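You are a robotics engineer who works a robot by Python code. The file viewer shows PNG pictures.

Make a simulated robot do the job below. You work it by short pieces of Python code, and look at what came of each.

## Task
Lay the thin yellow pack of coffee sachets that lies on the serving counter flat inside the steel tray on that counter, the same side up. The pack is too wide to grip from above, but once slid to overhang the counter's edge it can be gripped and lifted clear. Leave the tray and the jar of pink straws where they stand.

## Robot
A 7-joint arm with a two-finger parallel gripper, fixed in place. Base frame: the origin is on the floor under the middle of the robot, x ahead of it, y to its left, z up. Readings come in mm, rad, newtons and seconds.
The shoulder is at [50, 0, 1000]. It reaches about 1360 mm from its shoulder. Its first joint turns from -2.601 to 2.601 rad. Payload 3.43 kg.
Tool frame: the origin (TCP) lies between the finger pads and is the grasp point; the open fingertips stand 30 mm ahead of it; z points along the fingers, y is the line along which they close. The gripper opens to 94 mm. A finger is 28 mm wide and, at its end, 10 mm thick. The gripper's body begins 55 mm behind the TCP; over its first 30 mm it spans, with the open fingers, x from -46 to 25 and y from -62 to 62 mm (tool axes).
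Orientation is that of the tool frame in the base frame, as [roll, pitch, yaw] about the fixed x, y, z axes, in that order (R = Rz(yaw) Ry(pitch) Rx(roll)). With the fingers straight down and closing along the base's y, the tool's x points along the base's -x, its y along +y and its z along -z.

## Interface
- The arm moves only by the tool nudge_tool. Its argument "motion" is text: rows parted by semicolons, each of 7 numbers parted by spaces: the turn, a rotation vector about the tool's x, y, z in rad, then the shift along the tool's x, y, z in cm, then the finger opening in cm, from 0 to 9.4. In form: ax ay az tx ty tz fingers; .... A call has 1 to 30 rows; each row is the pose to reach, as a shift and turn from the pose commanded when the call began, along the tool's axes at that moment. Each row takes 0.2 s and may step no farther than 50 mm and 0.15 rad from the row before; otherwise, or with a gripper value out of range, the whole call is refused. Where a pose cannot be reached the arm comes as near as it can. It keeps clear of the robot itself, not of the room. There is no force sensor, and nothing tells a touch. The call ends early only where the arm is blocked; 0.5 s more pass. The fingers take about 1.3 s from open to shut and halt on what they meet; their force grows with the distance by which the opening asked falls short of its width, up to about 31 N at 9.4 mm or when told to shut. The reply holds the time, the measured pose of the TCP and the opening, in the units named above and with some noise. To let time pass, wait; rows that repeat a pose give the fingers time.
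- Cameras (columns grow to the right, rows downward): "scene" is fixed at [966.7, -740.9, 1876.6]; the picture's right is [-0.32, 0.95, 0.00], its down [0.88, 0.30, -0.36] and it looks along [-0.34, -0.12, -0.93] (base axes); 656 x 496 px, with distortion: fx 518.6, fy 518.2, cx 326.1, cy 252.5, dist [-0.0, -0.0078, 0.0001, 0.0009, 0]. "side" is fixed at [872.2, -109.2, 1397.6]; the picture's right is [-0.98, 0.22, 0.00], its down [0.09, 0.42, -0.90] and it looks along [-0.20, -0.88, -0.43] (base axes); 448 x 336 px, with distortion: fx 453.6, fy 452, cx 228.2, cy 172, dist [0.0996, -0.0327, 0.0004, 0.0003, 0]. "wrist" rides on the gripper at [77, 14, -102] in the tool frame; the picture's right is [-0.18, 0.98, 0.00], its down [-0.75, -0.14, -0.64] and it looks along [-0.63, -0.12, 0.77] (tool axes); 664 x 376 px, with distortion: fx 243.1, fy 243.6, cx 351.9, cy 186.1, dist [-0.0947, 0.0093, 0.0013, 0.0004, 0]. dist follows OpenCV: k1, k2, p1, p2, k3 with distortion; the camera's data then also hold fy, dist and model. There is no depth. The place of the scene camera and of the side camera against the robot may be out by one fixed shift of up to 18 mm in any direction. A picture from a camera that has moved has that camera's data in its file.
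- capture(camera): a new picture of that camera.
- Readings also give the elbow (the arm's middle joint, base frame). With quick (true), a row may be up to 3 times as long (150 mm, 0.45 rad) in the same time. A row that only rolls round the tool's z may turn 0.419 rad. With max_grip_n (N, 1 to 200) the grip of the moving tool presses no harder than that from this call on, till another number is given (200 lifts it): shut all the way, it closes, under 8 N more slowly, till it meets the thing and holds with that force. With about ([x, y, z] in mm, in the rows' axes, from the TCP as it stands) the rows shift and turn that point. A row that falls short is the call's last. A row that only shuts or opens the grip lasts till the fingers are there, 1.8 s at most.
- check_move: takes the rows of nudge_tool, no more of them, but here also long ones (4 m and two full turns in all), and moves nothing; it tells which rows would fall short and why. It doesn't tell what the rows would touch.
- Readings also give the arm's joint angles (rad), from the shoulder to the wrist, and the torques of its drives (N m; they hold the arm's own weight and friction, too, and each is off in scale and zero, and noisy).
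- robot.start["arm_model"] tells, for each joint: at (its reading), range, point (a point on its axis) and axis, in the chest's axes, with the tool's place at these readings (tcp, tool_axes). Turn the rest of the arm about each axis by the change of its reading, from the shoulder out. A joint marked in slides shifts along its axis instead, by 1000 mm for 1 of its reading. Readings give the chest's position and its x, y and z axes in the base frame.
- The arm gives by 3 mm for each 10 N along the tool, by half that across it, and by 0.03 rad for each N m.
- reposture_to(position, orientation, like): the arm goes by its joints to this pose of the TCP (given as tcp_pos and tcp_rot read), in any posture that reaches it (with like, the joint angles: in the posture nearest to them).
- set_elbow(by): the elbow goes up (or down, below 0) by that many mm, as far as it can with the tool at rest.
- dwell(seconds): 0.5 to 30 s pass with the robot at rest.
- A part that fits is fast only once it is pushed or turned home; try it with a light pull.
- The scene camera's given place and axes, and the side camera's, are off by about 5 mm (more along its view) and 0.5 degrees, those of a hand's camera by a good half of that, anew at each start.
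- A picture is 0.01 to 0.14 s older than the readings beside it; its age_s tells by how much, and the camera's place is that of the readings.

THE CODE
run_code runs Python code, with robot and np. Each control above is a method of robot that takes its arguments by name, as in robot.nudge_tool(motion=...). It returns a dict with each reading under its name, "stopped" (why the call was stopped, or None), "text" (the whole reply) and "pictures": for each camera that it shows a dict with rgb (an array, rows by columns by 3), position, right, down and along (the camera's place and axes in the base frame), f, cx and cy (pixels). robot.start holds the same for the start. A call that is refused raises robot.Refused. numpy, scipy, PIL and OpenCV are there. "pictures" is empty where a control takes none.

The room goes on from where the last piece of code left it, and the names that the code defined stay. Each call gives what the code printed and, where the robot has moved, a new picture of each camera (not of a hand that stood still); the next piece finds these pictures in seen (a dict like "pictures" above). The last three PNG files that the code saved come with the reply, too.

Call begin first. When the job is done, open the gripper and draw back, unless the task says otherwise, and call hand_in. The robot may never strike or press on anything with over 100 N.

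Request:
begin()

```text
The code runs in /workdir/runs/start0.
t: 0.0
tcp_pos: [353.1, -922.9, 1176.2]
tcp_rot: [3.141, 0.0, -3.141]
opening: 93.8
joint angles: [1.253, 1.941, 0.248, 0.293, 0.0, -1.941, -1.253]
joint torques: [-3.57, 31.52, 12.57, 10.59, -0.02, -0.14, -0.07]
elbow: [324.6, -832.6, 1339.9]
chest position: [0.4, 0.5, 999.6]
chest axes: [[1.0, 0.0, 0.0], [0.0, 1.0, 0.0], [0.0, 0.0, 1.0]]
at 0 s; pictures: scene, wrist, side
```

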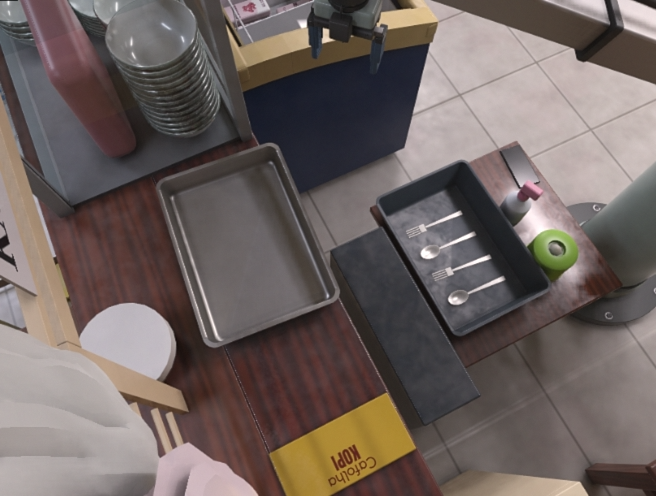

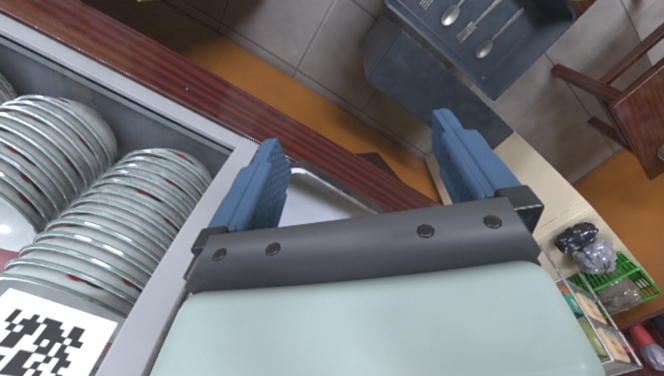

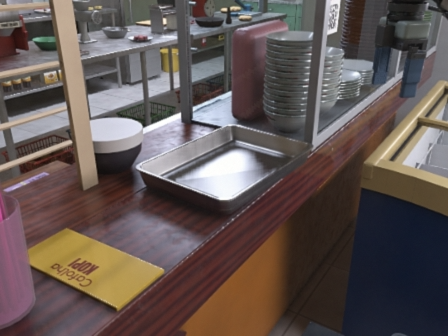

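```python
from PIL import Image
import cv2, json
s=robot.start
print(s.keys())
for k,v in s.items():
    if k not in('pictures',): print(k,v)
for c,p in s['pictures'].items():
    print(c,{k:v for k,v in p.items() if k!='rgb'})
    im=Image.fromarray(p['rgb']); im.resize((im.width*2,im.height*2),Image.LANCZOS).save(f'{c}0.png')
```

```text
dict_keys(['stopped', 'text', 't', 'tcp_pos', 'tcp_rot', 'opening', 'joint angles', 'joint torques', 'elbow', 'chest position', 'chest axes', 'pictures', 'arm_model'])
stopped None
text t: 0.0
tcp_pos: [353.1, -922.9, 1176.2]
tcp_rot: [3.141, 0.0, -3.141]
opening: 93.8
joint angles: [1.253, 1.941, 0.248, 0.293, 0.0, -1.941, -1.253]
joint torques: [-3.57, 31.52, 12.57, 10.59, -0.02, -0.14, -0.07]
elbow: [324.6, -832.6, 1339.9]
chest position: [0.4, 0.5, 999.6]
chest axes: [[1.0, 0.0, 0.0], [0.0, 1.0, 0.0], [0.0, 0.0, 1.0]]
t 0.0
tcp_pos [353.1, -922.9, 1176.2]
tcp_rot [3.141, 0.0, -3.141]
opening 93.8
joint angles [1.253, 1.941, 0.248, 0.293, 0.0, -1.941, -1.253]
joint torques [-3.57, 31.52, 12.57, 10.59, -0.02, -0.14, -0.07]
elbow [324.6, -832.6, 1339.9]
chest position [0.4, 0.5, 999.6]
chest axes [[1.0, 0.0, 0.0], [0.0, 1.0, 0.0], [0.0, 0.0, 1.0]]
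arm_model {'at': [1.25332, 1.94011, 0.24749, 0.29391, 0.0, -1.94011, -1.25332], 'range': [[-2.56563, 2.56563], [0.66323, 2.40855], [0.0, 0.33161], [0.0, 0.33161], [-2.86234, 2.86234], [-2.00713, 2.00713], [-3.00197, 3.00197]], 'point': [[50.0, 0.0, -130.0], [50.0, 0.0, 0.0], [232.7, -555.9, 226.5], [324.0, -834.0, 339.8], [324.0, -834.0, 339.8], [353.1, -922.6, 375.9], [353.1, -922.6, 310.9]], 'axis': [[0.0, 0.0, -1.0], [-0.95, -0.3121, 0.0], [0.2911, -0.886, 0.361], [0.2911, -0.886, 0.361], [0.2911, -0.886, 0.361], [-0.95, -0.3121, 0.0], [0.0, -0.0001, -1.0]], 'slides': [False, False, True, True, False, False, False], 'tcp': [353.1, -922.6, 175.9], 'tool_axes': [[-1.0, 0.0001, 0.0], [0.0001, 1.0, -0.0001], [0.0, -0.0001, -1.0]]}
scene {'position': array([ 966.7, -740.9, 1876.6]), 'right': array([-0.3194,  0.9476,  0.    ]), 'down': array([ 0.8829,  0.2976, -0.3633]), 'along': array([-0.3443, -0.1161, -0.9317]), 'f': 518.6, 'cx': 326.1, 'cy': 252.5, 'fy': 518.2, 'dist': array([-0.    , -0.0078,  0.0001,  0.0009,  0.    ]), 'model': 'radial', 'age_s': 0.045}
wrist {'position': array([ 275.4, -908.4, 1276.3]), 'right': array([ 0.1837,  0.983 , -0.0022]), 'down': array([ 0.7535, -0.1393,  0.6425]), 'along': array([ 0.6313, -0.1197, -0.7663]), 'f': 243.1, 'cx': 351.9, 'cy': 186.1, 'fy': 243.6, 'dist': array([-0.0947,  0.0093,  0.0013,  0.0004,  0.    ]), 'model': 'radial', 'age_s': 0.047}
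side {'position': array([ 872.2, -109.2, 1397.6]), 'right': array([-0.9759,  0.2183,  0.    ]), 'down': array([ 0.0941,  0.4209, -0.9022]), 'along': array([-0.1969, -0.8805, -0.4313]), 'f': 453.6, 'cx': 228.2, 'cy': 172.0, 'fy': 452.0, 'dist': array([ 0.0996, -0.0327,  0.0004,  0.0003,  0.    ]), 'model': 'radial', 'age_s': 0.046}
at 0 s; pictures: scene0.png, wrist0.png, side0.png
```

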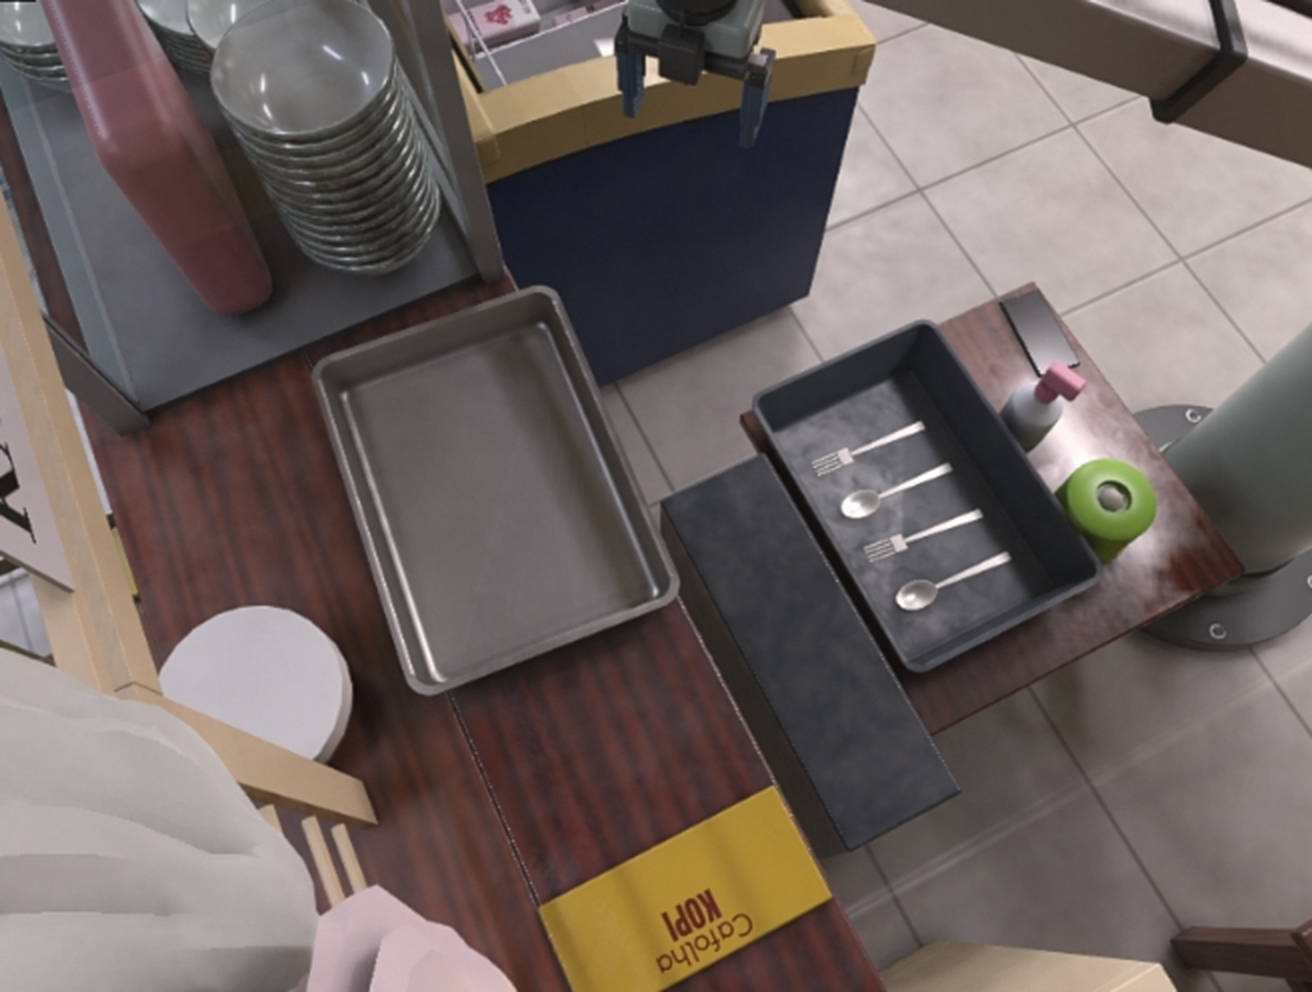

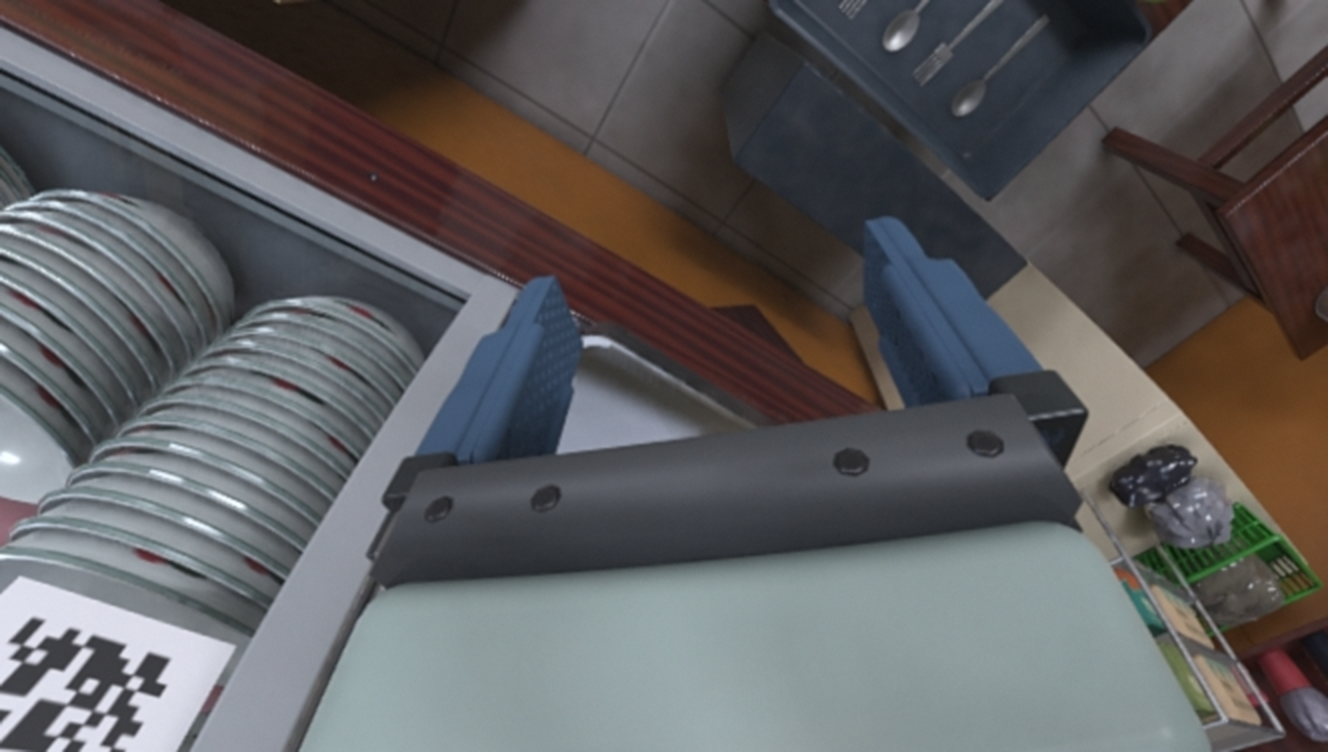

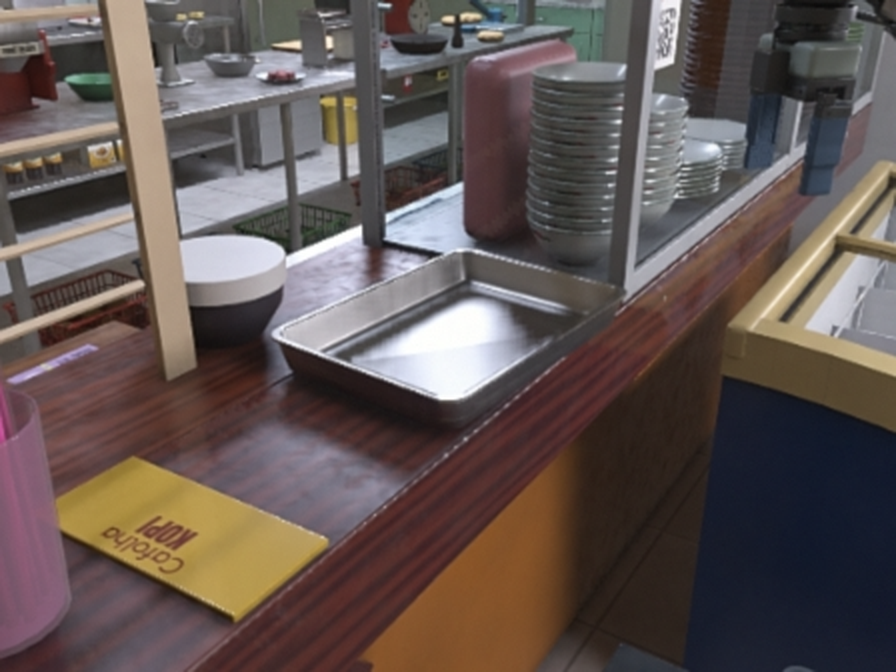

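```python
from scipy.spatial.transform import Rotation as Rot
np.set_printoptions(precision=3,suppress=True,linewidth=150)
def KM(p): return np.array([[p['f'],0,p['cx']],[0,p.get('fy',p['f']),p['cy']],[0,0,1.]])
def CR(p):
    M=np.array([p['right'],p['down'],p['along']],float)
    u,_,vt=np.linalg.svd(M); return u@vt
def ray(p,uv):
    n=cv2.undistortPointsIter(np.array([[uv]],float),KM(p),np.array(p['dist'],float),None,None,(3,100,1e-9))[0,0]
    d=CR(p).T@np.array([n[0],n[1],1]); return np.array(p['position'],float),d/np.linalg.norm(d)
def proj(p,X):
    X=np.atleast_2d(np.array(X,float)); Y=(X-p['position'])@CR(p).T
    uv,_=cv2.projectPoints(Y,np.zeros(3),np.zeros(3),KM(p),np.array(p['dist'],float)); return uv[:,0]
def onz(p,uv,z):
    o,d=ray(p,uv); return o+d*(z-o[2])/d[2]
def tri(*obs):
    A=np.zeros((3,3));b=np.zeros(3);rs=[]
    for p,uv in obs:
        o,d=ray(p,uv);M=np.eye(3)-np.outer(d,d);A+=M;b+=M@o;rs.append((o,M))
    X=np.linalg.solve(A,b); return X,[round(float(np.linalg.norm(M@(X-o))),1) for o,M in rs]
def crop(p,box,sc,name,grid=10):
    from PIL import ImageDraw
    im=Image.fromarray(p['rgb'] if isinstance(p,dict) else p).crop(box); im=im.resize((im.width*sc,im.height*sc),Image.BICUBIC)
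    d=ImageDraw.Draw(im)
    if grid:
        for x in range((box[0]//grid+1)*grid,box[2],grid):
            X=(x-box[0]+.5)*sc; d.line([X,0,X,6],fill=(0,255,0)); d.text((X-8,8),str(x),fill=(0,255,0))
        for y in range((box[1]//grid+1)*grid,box[3],grid):
            Y=(y-box[1]+.5)*sc; d.line([0,Y,6,Y],fill=(0,255,0)); d.text((8,Y-5),str(y),fill=(0,255,0))
    im.save(name)
P0=s['pictures']; sc0=P0['scene']; sd0=P0['side']; wr0=P0['wrist']
h=lambda u,v:((u-.5)/2,(v-.5)/2)
pairs={'pack edge far':((775,786),(328,540)),'pack edge near':((832,896),(236,617)),'pack in far':((540,907),(134,457)),
'tray c1':((550,288),(626,291)),'tray c2':((676,596),(450,403)),'tray c3':((420,693),(274,334)),'tray c4':((315,368),(460,251)),'post':((376,822),(196,369)),'fingertip':((748,146),(815,195)),'fingertip2':((632,116),(760,168))}
for k,(a,b) in pairs.items(): print(k,tri((sc0,h(*a)),(sd0,h(*b))))
crop(sc0,(250,370,450,496),6,'a.png'); crop(sd0,(0,200,200,336),6,'b.png')
```

```text
pack edge far (array([ 843.024, -673.674,  968.155]), [2.4, 2.4])
pack edge near (array([ 911.128, -605.046,  968.428]), [1.3, 1.3])
pack in far (array([ 995.86 , -828.771,  966.945]), [1.5, 1.5])
tray c1 (array([  463.113, -1019.922,  1001.322]), [5.2, 5.2])
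tray c2 (array([ 720.332, -803.556, 1000.621]), [3.0, 3.0])
tray c3 (array([ 869.108, -981.736, 1002.6  ]), [1.2, 1.2])
tray c4 (array([  618.097, -1201.634,   999.318]), [5.9, 5.9])
post (array([ 963.728, -984.416,  968.783]), [12.4, 12.4])
fingertip (array([ 356.689, -860.463, 1151.142]), [1.8, 1.8])
fingertip2 (array([ 354.621, -966.791, 1149.524]), [0.3, 0.3])
at 0 s; pictures: a.png, b.png
```

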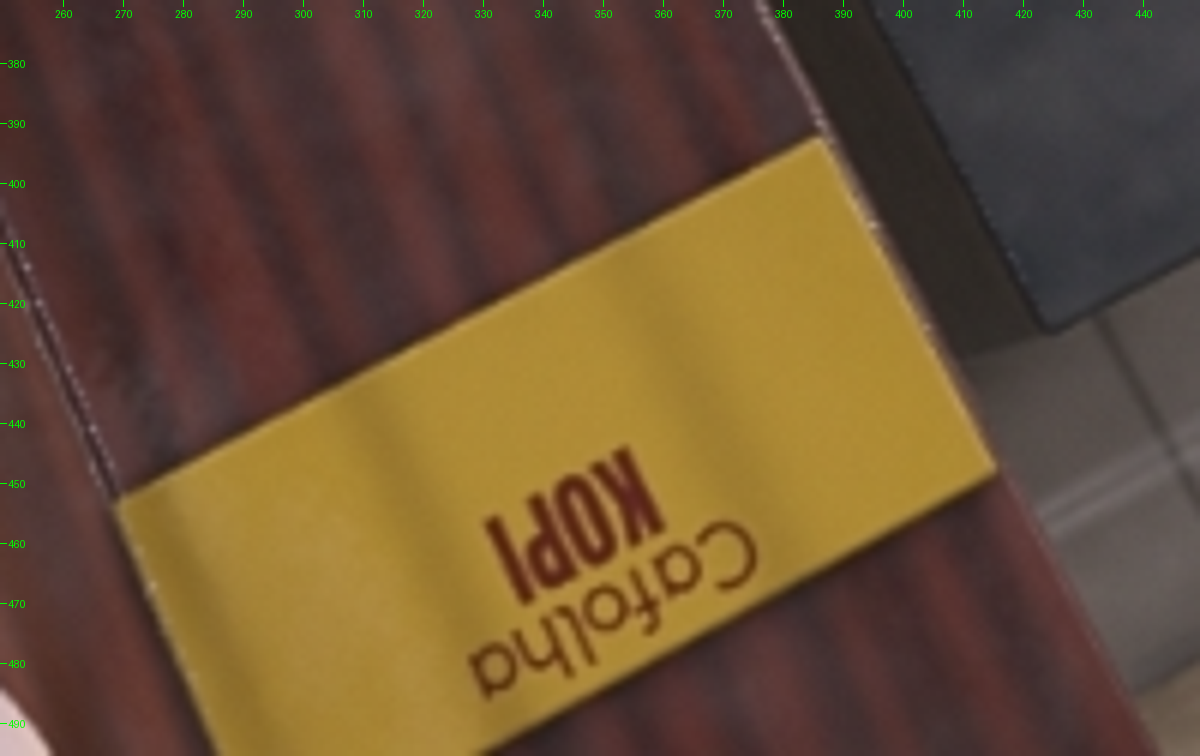

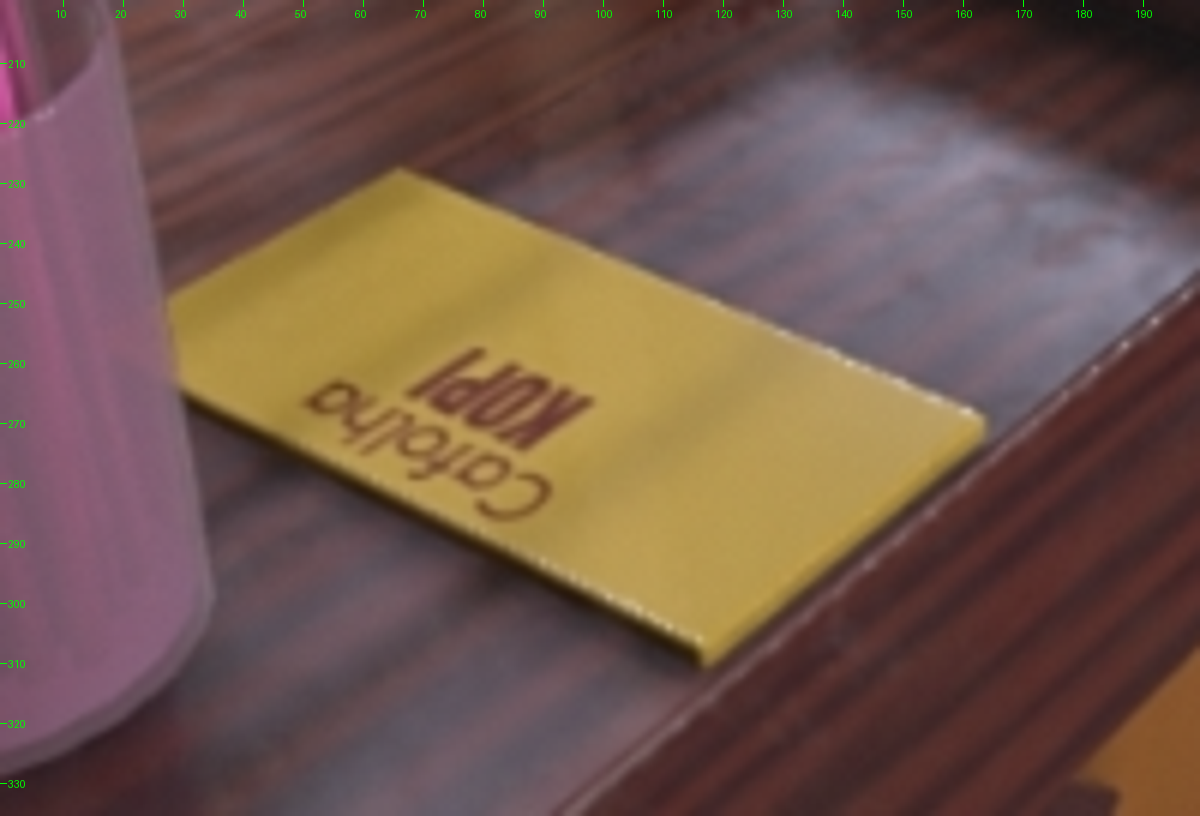

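```python
from scipy.spatial.transform import Slerp
cmd={'p':np.array([353.1,-922.7,1176.0]),'R':np.diag([-1.,1,-1]),'w':9.4}
last={}
def rows_for(poses):
    p0,R0=cmd['p'],cmd['R'];out=[]
    for p,R,w in poses:
        rv=Rot.from_matrix(R0.T@R).as_rotvec(); t=R0.T@(np.array(p)-p0)/10
        out.append(' '.join(f'{v:.5f}' for v in [*rv,*t,w]))
    return '; '.join(out)
def report(r):
    Rm=Rot.from_euler('xyz',r['tcp_rot']).as_matrix()
    e=Rot.from_matrix(Rm@cmd['R'].T).as_rotvec()
    print('t',r['t'],'tcp',r['tcp_pos'],'err',np.array(r['tcp_pos'])-cmd['p'],'roterr',e,'open',r['opening'],'stopped',r['stopped'])
    print('   q',r['joint angles'],'tau',r['joint torques'])
def send(poses,verbose=True,**kw):
    global last
    r=robot.nudge_tool(motion=rows_for(poses),**kw)
    p,R,w=poses[-1]; cmd.update(p=np.array(p,float),R=R,w=w); last=r
    if verbose or r['stopped']: report(r)
    if r['stopped']: print(r['text'])
    return r
def path(p,R=None,w=None,step=30,astep=0.09,ease=True):
    p=np.array(p,float);R=cmd['R'] if R is None else R;w=cmd['w'] if w is None else w
    rv=Rot.from_matrix(cmd['R'].T@R).as_rotvec()
    n=max(1,int(np.ceil(max(np.linalg.norm(p-cmd['p'])/step,np.linalg.norm(rv)/astep))))
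    if ease and n>2:
        wt=np.array([.33,.67]+[1]*(n-2)+[.67,.33]); ts=np.cumsum(wt)/wt.sum()
    else: ts=np.arange(1,n+1)/n
    return [(cmd['p']+(p-cmd['p'])*t,cmd['R']@Rot.from_rotvec(rv*t).as_matrix(),w) for t in ts]
def run(poses,verbose=True,**kw):
    for i in range(0,len(poses),30):
        r=send(poses[i:i+30],verbose=verbose,**kw)
        if r['stopped']: break
    return r
def go(p,R=None,w=None,step=30,astep=0.09,verbose=True,**kw): return run(path(p,R,w,step,astep),verbose,**kw)
def check(poses):
    r=robot.check_move(motion=rows_for(poses)); print(r['text'])
def Rdown(yaw):  # closing line (tool y) at this heading, degrees
    y=np.array([np.cos(np.radians(yaw)),np.sin(np.radians(yaw)),0]);z=np.array([0,0,-1.]);return np.column_stack([np.cross(y,z),y,z])
ps=path([760,-560,1176],Rdown(45))
check(ps)
r=run(ps)
print(r.keys(), r['pictures'].keys())
```

```text
would fall short: row 10, 11, 12, 13, 14, 15, 16, 17, 18, 19, 20, 21 (row 10: the arm would meet the robot's body; short by 15.0 mm and 0.017 rad; no clear posture reaches the last pose from here; it does with the tool turned by [0.0, -0.262, 0.0] rad about the base axes)
t 2.5 tcp [535.2, -760.4, 1174.6] err [-224.8 -200.4   -1.4] roterr [0.002 0.002 0.433] open 93.8 stopped None
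   q [1.002, 1.965, 0.216, 0.262, 0.0, -1.969, -0.651] tau [-2.34, 30.82, 13.35, 10.82, -0.49, -0.03, -0.12]
dict_keys(['stopped', 'text', 't', 'tcp_pos', 'tcp_rot', 'opening', 'joint angles', 'joint torques', 'elbow', 'out of reach, approached as far as the arm can', "joints allow a turn about the tool's z of", 'chest position', 'chest axes', 'pictures']) dict_keys([])
at 2 s; pictures: scene, wrist, side
```

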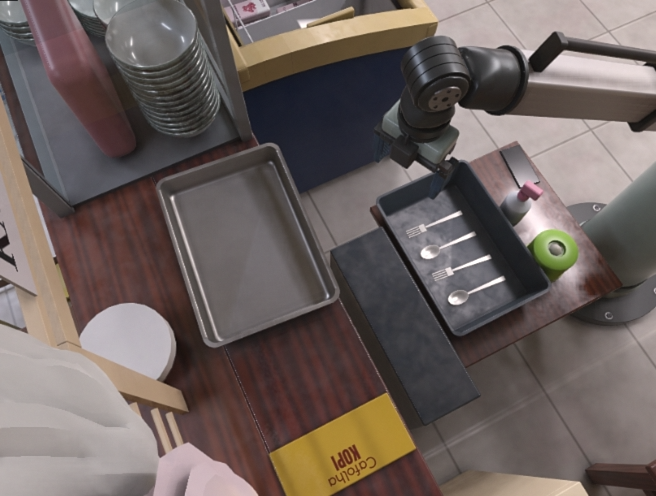

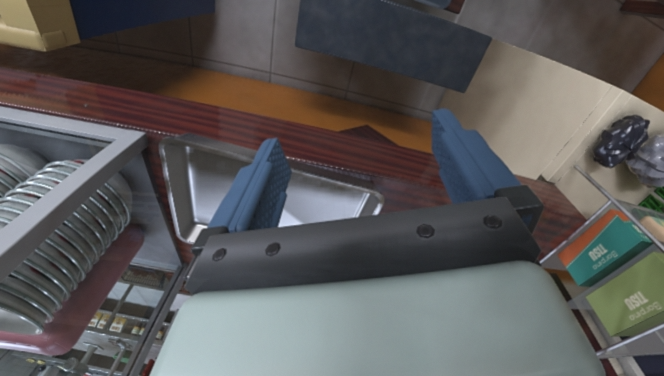

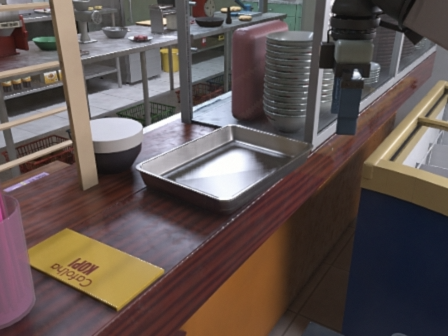

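```python
print(last['text'])
def resync(r):
    cmd['p']=np.array(r['tcp_pos'],float); cmd['R']=Rot.from_euler('xyz',r['tcp_rot']).as_matrix()
resync(last)
c=robot.check_move(motion=rows_for([(cmd['p'],cmd['R'],9.4)])); print(c)
def Rtilt(yaw,tilt):
    R=Rdown(yaw); return R@Rot.from_rotvec([0,-np.radians(tilt),0]).as_matrix()
print(Rtilt(45,20))
for tilt in (0,10,20,30):
    print(tilt); check([([800,-600,1130],Rtilt(45,tilt),9.4)])
```

```text
t: 2.5
tcp_pos: [535.2, -760.4, 1174.6]
tcp_rot: [3.141, -0.003, 2.789]
opening: 93.8
joint angles: [1.002, 1.965, 0.216, 0.262, 0.0, -1.969, -0.651]
joint torques: [-2.34, 30.82, 13.35, 10.82, -0.49, -0.03, -0.12]
elbow: [483.6, -683.2, 1337.4]
out of reach, approached as far as the arm can: row 10 (row 10: the arm would meet the robot's body; short by 14.0 mm and 0.017 rad)
joints allow a turn about the tool's z of: [0.0, -2.269]
chest position: [0.4, 0.5, 999.6]
chest axes: [[1.0, 0.0, 0.0], [0.0, 1.0, 0.0], [0.0, 0.0, 1.0]]
{'stopped': None, 'text': 'every row is in reach', 'every row is in reach': '', 'pictures': {}}
[[-0.664  0.707  0.242]
 [ 0.664  0.707 -0.242]
 [-0.342  0.    -0.94 ]]
0
would fall short: row 1 (row 1: the arm would meet the robot's body; short by 313.0 mm and 0.436 rad; another posture of the arm reaches the last pose)
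10
every row is in reach
20
every row is in reach
30
every row is in reach
at 2 s; pictures: scene, wrist, side
```

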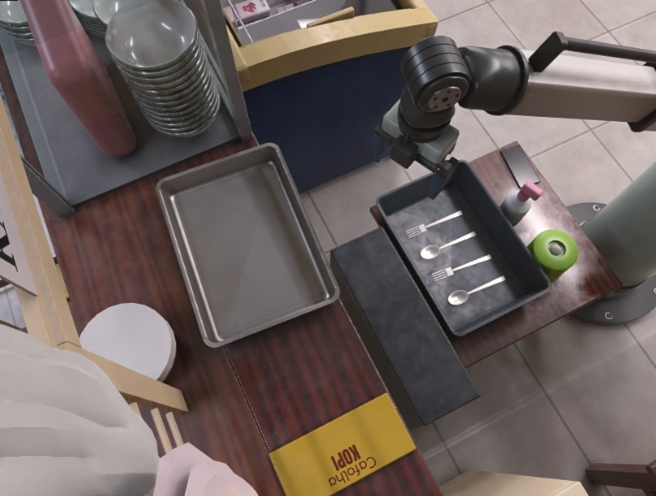

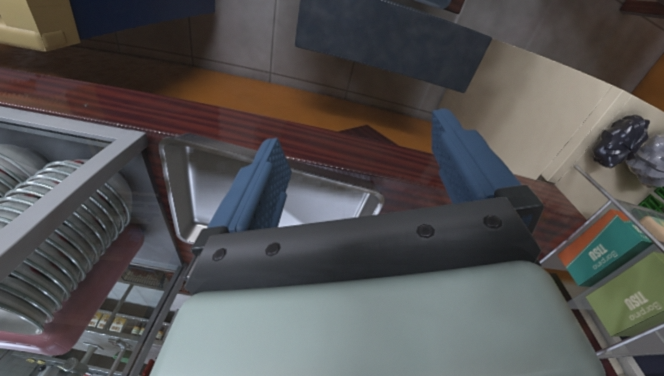

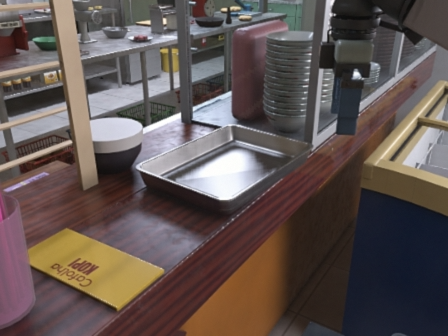

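```python
def ok(poses):
    for i in range(0,len(poses),30):
        t=robot.check_move(motion=rows_for(poses[i:i+30]))['text']
        if 'every row is in reach' not in t: print('CHECK:',t); return False
    return True
def go(p,R=None,w=None,step=30,astep=0.09,verbose=True,**kw):
    ps=path(p,R,w,step,astep)
    if not ok(ps): raise RuntimeError('not in reach')
    r=run(ps,verbose,**kw)
    if 'out of reach' in r['text']: print(r['text']); raise RuntimeError('fell short')
    return r
go([560,-760,1165],Rtilt(68,15))
go([790,-610,1140],Rtilt(45,25))
```

```text
t 4.0 tcp [558.7, -761.1, 1166.5] err [-1.3 -1.1  1.5] roterr [-0.001 -0.002 -0.001] open 93.8 stopped None
   q [1.014, 1.962, 0.201, 0.244, 0.155, -1.744, -0.586] tau [-3.15, 29.17, 12.9, 10.45, -0.12, 0.05, -0.11]
t 6.9 tcp [789.8, -609.6, 1140.9] err [-0.2  0.4  0.9] roterr [ 0.002 -0.001 -0.001] open 93.8 stopped None
   q [0.681, 1.925, 0.195, 0.236, -0.044, -1.491, 0.101] tau [-3.49, 27.54, 11.51, 9.37, -0.24, 0.64, -0.11]
at 7 s; pictures: scene, wrist, side
```

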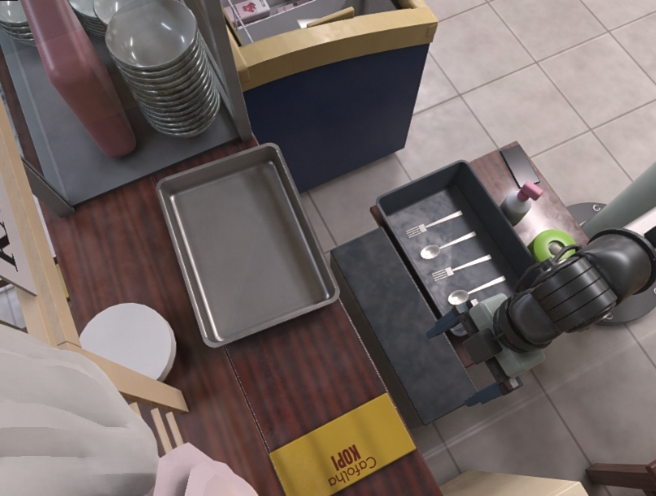

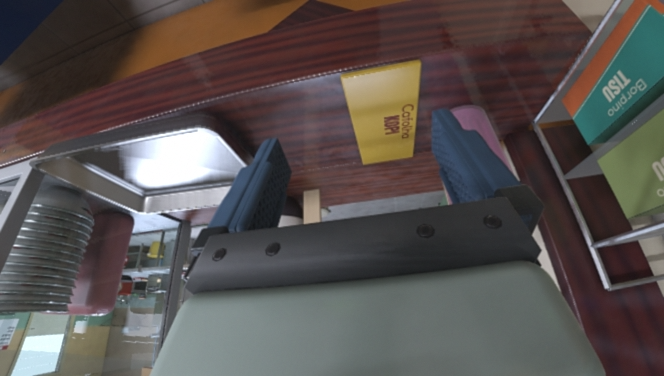

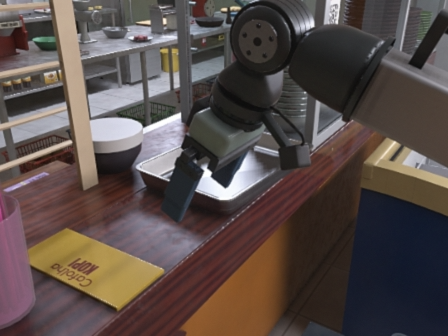

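```python
V1=dict(seen); r1=last
crop(V1['wrist'],(310,40,530,190),6,'a.png'); crop(V1['side'],(130,100,330,260),6,'b.png'); crop(V1['scene'],(380,280,560,440),6,'c.png')
print({k:v for k,v in V1['wrist'].items() if k!='rgb'})
```

```text
{'position': array([ 720.9, -519. , 1201.7]), 'right': array([0.815, 0.574, 0.08 ]), 'down': array([ 0.19 , -0.395,  0.899]), 'along': array([ 0.548, -0.717, -0.43 ]), 'f': 243.1, 'cx': 351.9, 'cy': 186.1, 'fy': 243.6, 'dist': array([-0.095,  0.009,  0.001,  0.   ,  0.   ]), 'model': 'radial', 'age_s': 0.03}
at 7 s; pictures: a.png, b.png, c.png
```

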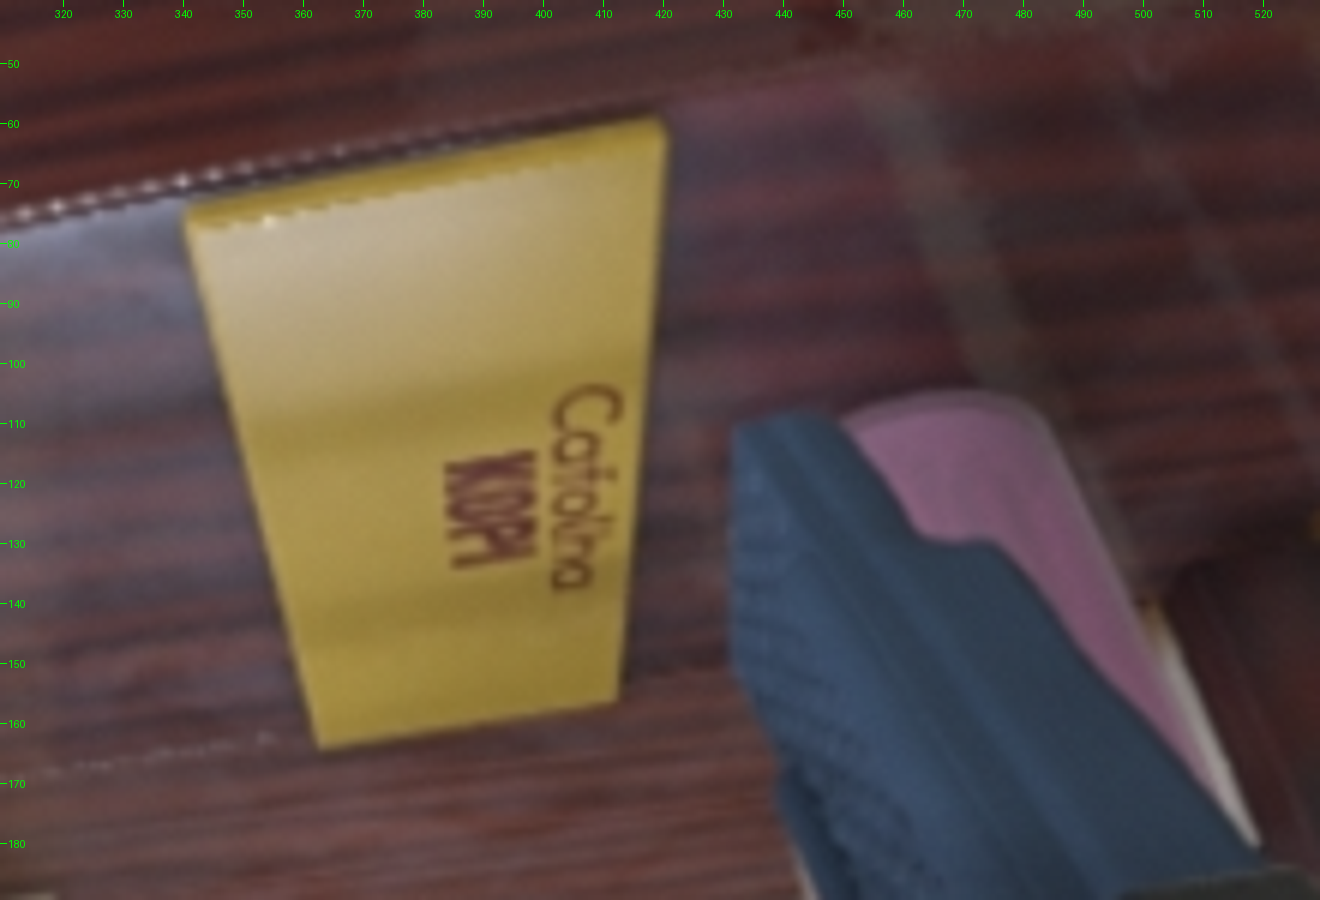

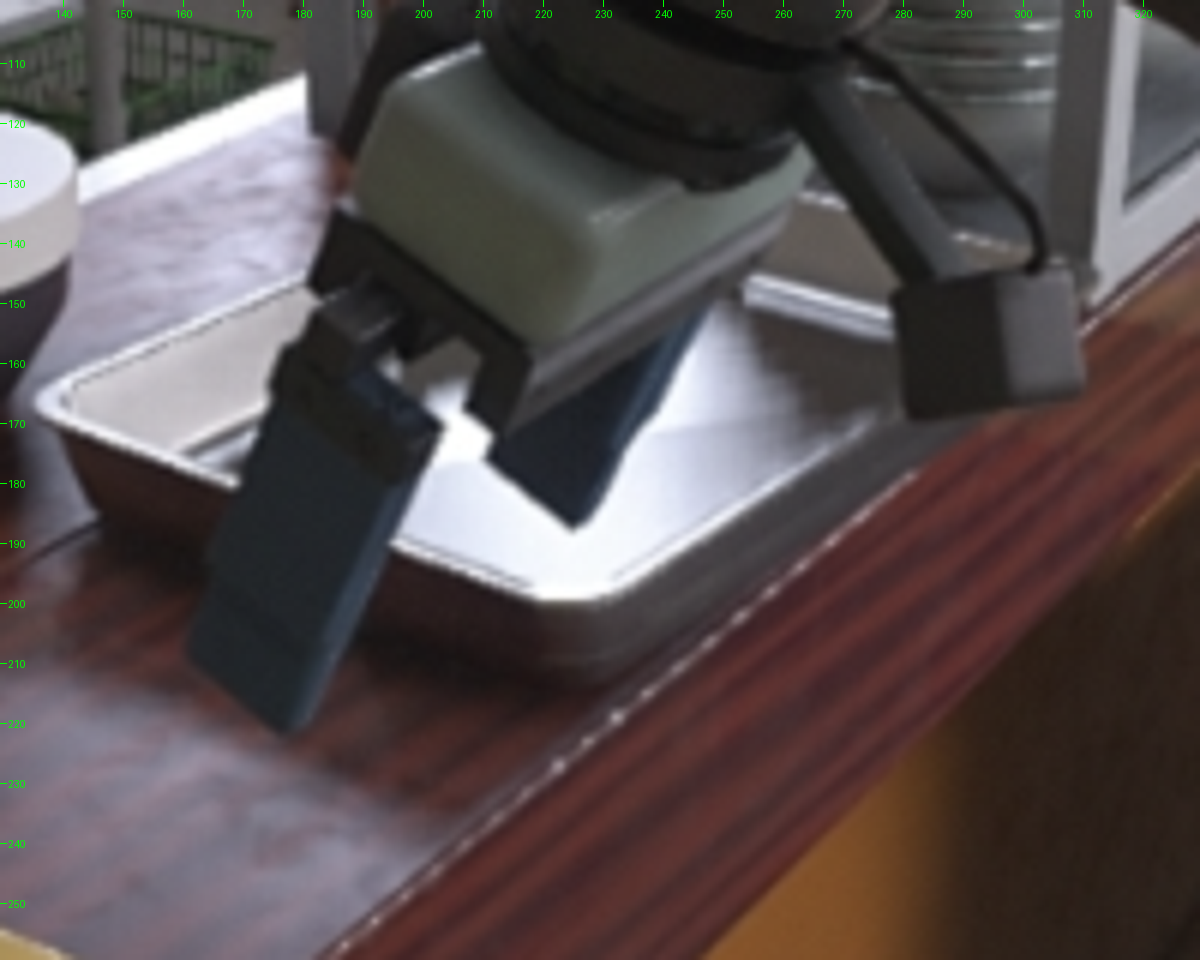

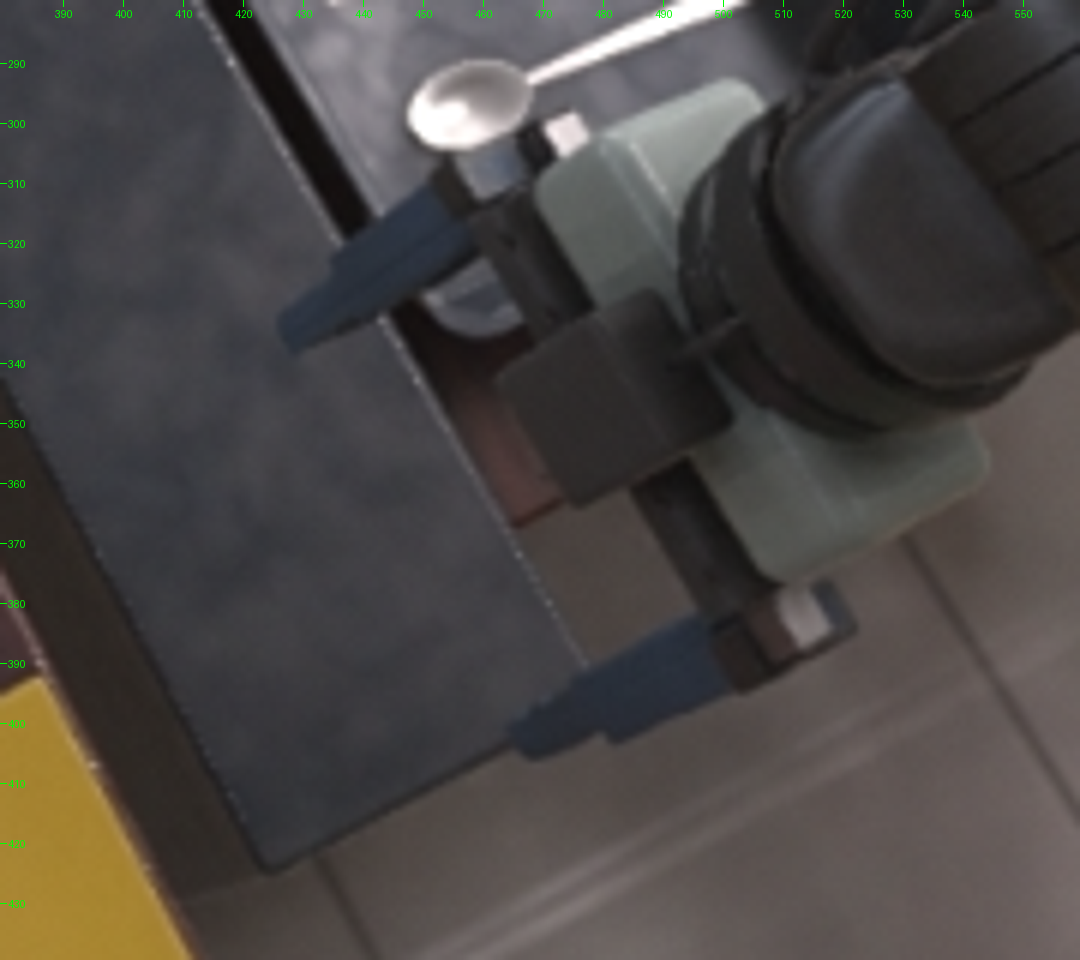

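```python
def T(r,v): return np.array(r['tcp_pos'])+Rot.from_euler('xyz',r['tcp_rot']).as_matrix()@np.array(v,float)
for cam in('side','scene','wrist'):
    for v in [(14,47,30),(14,55,30),(-14,47,30),(-14,55,30),(14,-47,30),(14,-55,30),(-14,-47,30),(-14,-55,30)]:
        print(cam,v,proj(V1[cam],T(r1,v)))
A=[(V1['wrist'],(341,78.5)),(sc0,(386.3,391.8)),(sd0,(163.3,269.3))]
B=[(V1['wrist'],(420.5,63.5)),(sc0,(415.6,447.5)),(sd0,(117,307))]
C=[(V1['wrist'],(362.5,164.3)),(sc0,(268.7,453)),(sd0,(66.3,227.5))]
for o in (A,B,C): print(tri(*o),tri(o[0],o[1]),tri(o[0],o[2]),tri(o[1],o[2]))
for z in (955,960,965):
    Q=[onz(V1['wrist'],uv,z) for uv in [(341,78.5),(420.5,63.5),(412.3,156.3),(362.5,164.3)]]
    print(z,Q,[round(np.linalg.norm(Q[i]-Q[(i+1)%4]),1) for i in range(4)])
```

```text
side (14, 47, 30) [[183.19  221.903]]
side (14, 55, 30) [[179.05  224.913]]
side (-14, 47, 30) [[166.173 207.704]]
side (-14, 55, 30) [[161.89  210.514]]
side (14, -47, 30) [[225.549 191.125]]
side (14, -55, 30) [[228.698 188.839]]
side (-14, -47, 30) [[210.04  178.926]]
side (-14, -55, 30) [[213.303 176.784]]
scene (14, 47, 30) [[466.431 392.42 ]]
scene (14, 55, 30) [[469.401 397.564]]
scene (-14, 47, 30) [[453.172 399.669]]
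scene (-14, 55, 30) [[456.157 404.946]]
scene (14, -47, 30) [[433.026 334.567]]
scene (14, -55, 30) [[430.305 329.854]]
scene (-14, -47, 30) [[419.643 340.378]]
scene (-14, -55, 30) [[416.914 335.553]]
wrist (14, 47, 30) [[426.305 112.596]]
wrist (14, 55, 30) [[440.184 110.433]]
wrist (-14, 47, 30) [[426.428 153.247]]
wrist (-14, 55, 30) [[438.85  151.399]]
wrist (14, -47, 30) [[272.214 139.465]]
wrist (14, -55, 30) [[260.433 141.734]]
wrist (-14, -47, 30) [[287.665 174.778]]
wrist (-14, -55, 30) [[276.882 176.519]]
(array([ 841.772, -676.68 ,  966.479]), [2.0, 2.6, 4.1]) (array([ 839.283, -676.008,  968.223]), [0.4, 0.4]) (array([ 844.689, -683.453,  959.684]), [1.5, 1.5]) (array([ 842.777, -675.576,  967.797]), [3.2, 3.2])
(array([ 909.839, -608.825,  966.202]), [4.8, 3.6, 3.7]) (array([ 907.506, -608.395,  966.544]), [3.7, 3.7]) (array([ 913.002, -615.682,  959.291]), [1.9, 1.9]) (array([ 911.439, -605.602,  970.312]), [1.7, 1.7])
(array([ 995.18 , -833.007,  961.856]), [4.5, 1.8, 5.1]) (array([ 993.586, -832.758,  958.341]), [1.7, 1.7]) (array([ 999.982, -843.526,  955.443]), [3.7, 3.7]) (array([ 996.338, -830.42 ,  967.592]), [1.8, 1.8])
955 [array([ 845.692, -685.183,  955.   ]), array([ 914.303, -615.903,  955.   ]), array([1065.502, -767.393,  955.   ]), array([ 996.161, -838.295,  955.   ])] [np.float64(97.5), np.float64(214.0), np.float64(99.2), np.float64(214.7)]
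960 [array([ 843.162, -681.815,  960.   ]), array([ 910.383, -613.939,  960.   ]), array([1058.518, -762.359,  960.   ]), array([ 990.583, -831.824,  960.   ])] [np.float64(95.5), np.float64(209.7), np.float64(97.2), np.float64(210.3)]
965 [array([ 840.633, -678.447,  965.   ]), array([ 906.463, -611.975,  965.   ]), array([1051.534, -757.325,  965.   ]), array([ 985.004, -825.353,  965.   ])] [np.float64(93.6), np.float64(205.4), np.float64(95.2), np.float64(206.0)]
at 7 s; pictures: none, as the robot has not moved
```

```python
U=np.array([1,1,0])/2**.5; N=np.array([-1,1,0])/2**.5; F=np.array([877.4,-648.4,0])
def cf(X): X=np.array(X)-F; return np.array([X@U,X@N,X[2]])
def bf(u,n,z): return F+u*U+n*N+np.array([0,0,z])
w=V1['wrist']
for nm,uv in {'jar bottom1':(450,108.5),'jar bottom2':(468,104.5),'jar3':(483,109),'edge1':(313,75),'edge2':(340,69.5),'edge3':(420,56),'edge4':(200,106),'edge5':(250,90),'rack':(537,122),'rack2':(531,130)}.items(): print(nm,cf(onz(w,uv,953)))
for nm,uv in {'jar1':(0,328),'jar2':(20,319),'jar3':(35,300),'edge':(200,266.5-20),'edge2':(92,335),'edge3':(232,219),'edge4':(282,179),'post':(98,184.5),'post2':(84,190)}.items(): print(nm,cf(onz(sd0,(uv[0]+.5,uv[1]+2.5),953)))
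for k,(a,b) in pairs.items(): print(k,cf(tri((sc0,h(*a)),(sd0,h(*b)))[0]))
Image.fromarray(w['rgb']).resize((1660,940),Image.BICUBIC).save('a.png')
```

```text
jar bottom1 [101.052 -96.117 953.   ]
jar bottom2 [127.869 -93.245 953.   ]
jar3 [ 155.364 -109.05   953.   ]
edge1 [-80.569   8.328 953.   ]
edge2 [-47.06    8.094 953.   ]
edge3 [ 48.34    6.055 953.   ]
edge4 [-243.227    2.357  953.   ]
edge5 [-164.606    7.501  953.   ]
rack [ 270.232 -165.758  953.   ]
rack2 [ 270.066 -189.006  953.   ]
jar1 [ 150.402 -106.615  953.   ]
jar2 [127.658 -98.92  953.   ]
jar3 [  94.581 -113.475  953.   ]
edge [-130.076    8.02   953.   ]
edge2 [ 98.52   3.33 953.  ]
edge3 [-232.359    7.37   953.   ]
edge4 [-430.41    12.093  953.   ]
post [-198.998 -304.977  953.   ]
post2 [-166.477 -310.487  953.   ]
pack edge far [-42.179   6.436 968.155]
pack edge near [ 54.505   6.807 968.428]
pack in far [ -43.778 -211.305  966.945]
tray c1 [-555.651   30.24  1001.322]
tray c2 [-220.776    1.352 1000.621]
tray c3 [-241.567 -229.841 1002.6  ]
tray c4 [-574.55  -207.841  999.318]
post [-176.556 -298.643  968.783]
fingertip [-518.149  218.247 1151.142]
fingertip2 [-594.797  144.524 1149.524]
at 7 s; pictures: a.png
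```

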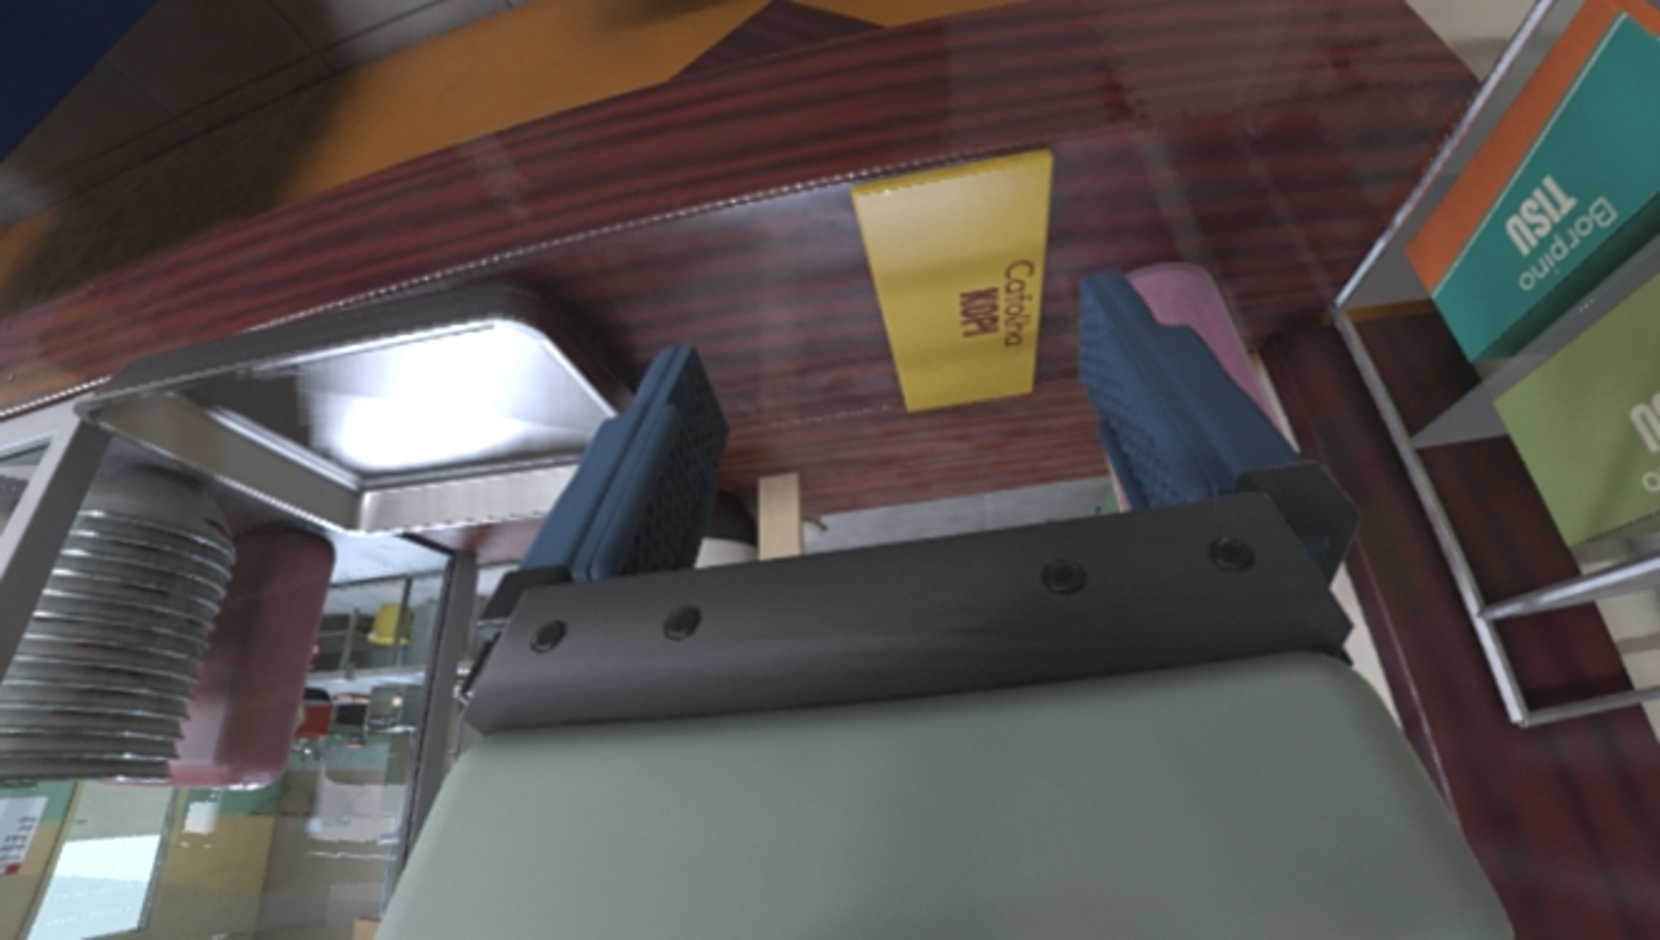

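```python
Rd=Rtilt(45,20); tipc=Rd@np.array([14,0,30.])
go(bf(0,-20,1050)-tipc,Rd,5.0)
go(bf(0,-85,980)-tipc,Rd,5.0,step=15)
```

```text
t 8.8 tcp [892.3, -664.1, 1083.6] err [-1.289  0.489  0.621] roterr [-0.005 -0.008 -0.002] open 49.5 stopped None
   q [0.66, 1.836, 0.25, 0.29, -0.044, -1.48, 0.126] tau [-1.13, 34.99, 8.8, 6.35, -0.27, 0.37, -0.13]
t 10.9 tcp [939.0, -711.3, 1015.0] err [-0.551 -0.749  2.021] roterr [-0.005 -0.01  -0.003] open 49.5 stopped None
   q [0.667, 1.758, 0.276, 0.312, -0.042, -1.401, 0.12] tau [-3.61, 34.81, 5.52, 5.56, -0.24, 0.39, -0.11]
at 11 s; pictures: scene, wrist, side
```

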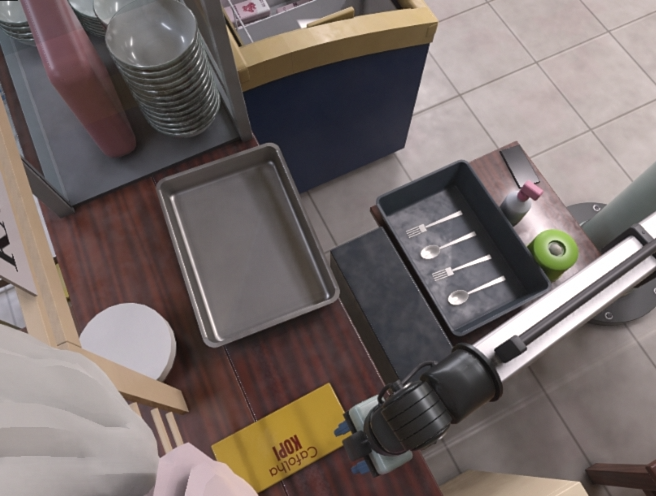

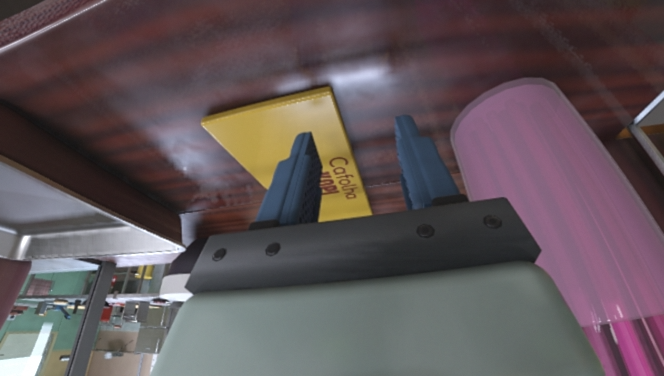

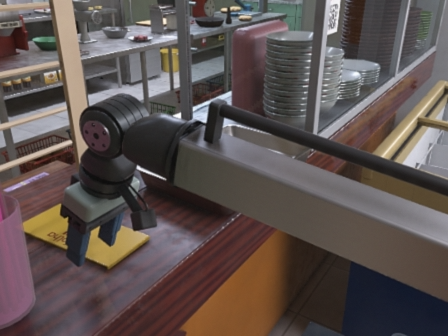

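```python
V2=dict(seen); r2=last
crop(V2['wrist'],(180,70,460,240),5,'a.png'); crop(V2['side'],(0,170,200,300),6,'b.png'); crop(V2['scene'],(200,370,420,496),6,'c.png')
for cam in('side','scene'):
    for v in [(14,29,30),(-14,29,30),(14,-29,30),(-14,-29,30)]:
        print(cam,v,proj(V2[cam],T(r2,v)))
robot.dwell(seconds=2)
c=robot.capture(camera='scene')['pictures']['scene']
def ymask(rgb):
    hsv=cv2.cvtColor(rgb,cv2.COLOR_RGB2HSV); return ((hsv[...,0]>17)&(hsv[...,0]<32)&(hsv[...,1]>130)&(hsv[...,2]>90))
for im in (V2['scene']['rgb'],c['rgb']):
    m=ymask(im); m[:300]=0; m[:,:205]=0; print(m.sum(),np.argwhere(m).mean(0))
```

```text
side (14, 29, 30) [[ 84.662 266.592]]
side (-14, 29, 30) [[ 71.445 255.398]]
side (14, -29, 30) [[114.042 247.052]]
side (-14, -29, 30) [[101.379 236.795]]
scene (14, 29, 30) [[358.678 460.077]]
scene (-14, 29, 30) [[344.281 468.009]]
scene (14, -29, 30) [[342.29  425.886]]
scene (-14, -29, 30) [[327.959 433.094]]
6920 [438.204 283.853]
6928 [438.145 283.938]
at 13 s; pictures: scene, wrist, side, a.png, b.png, c.png
```

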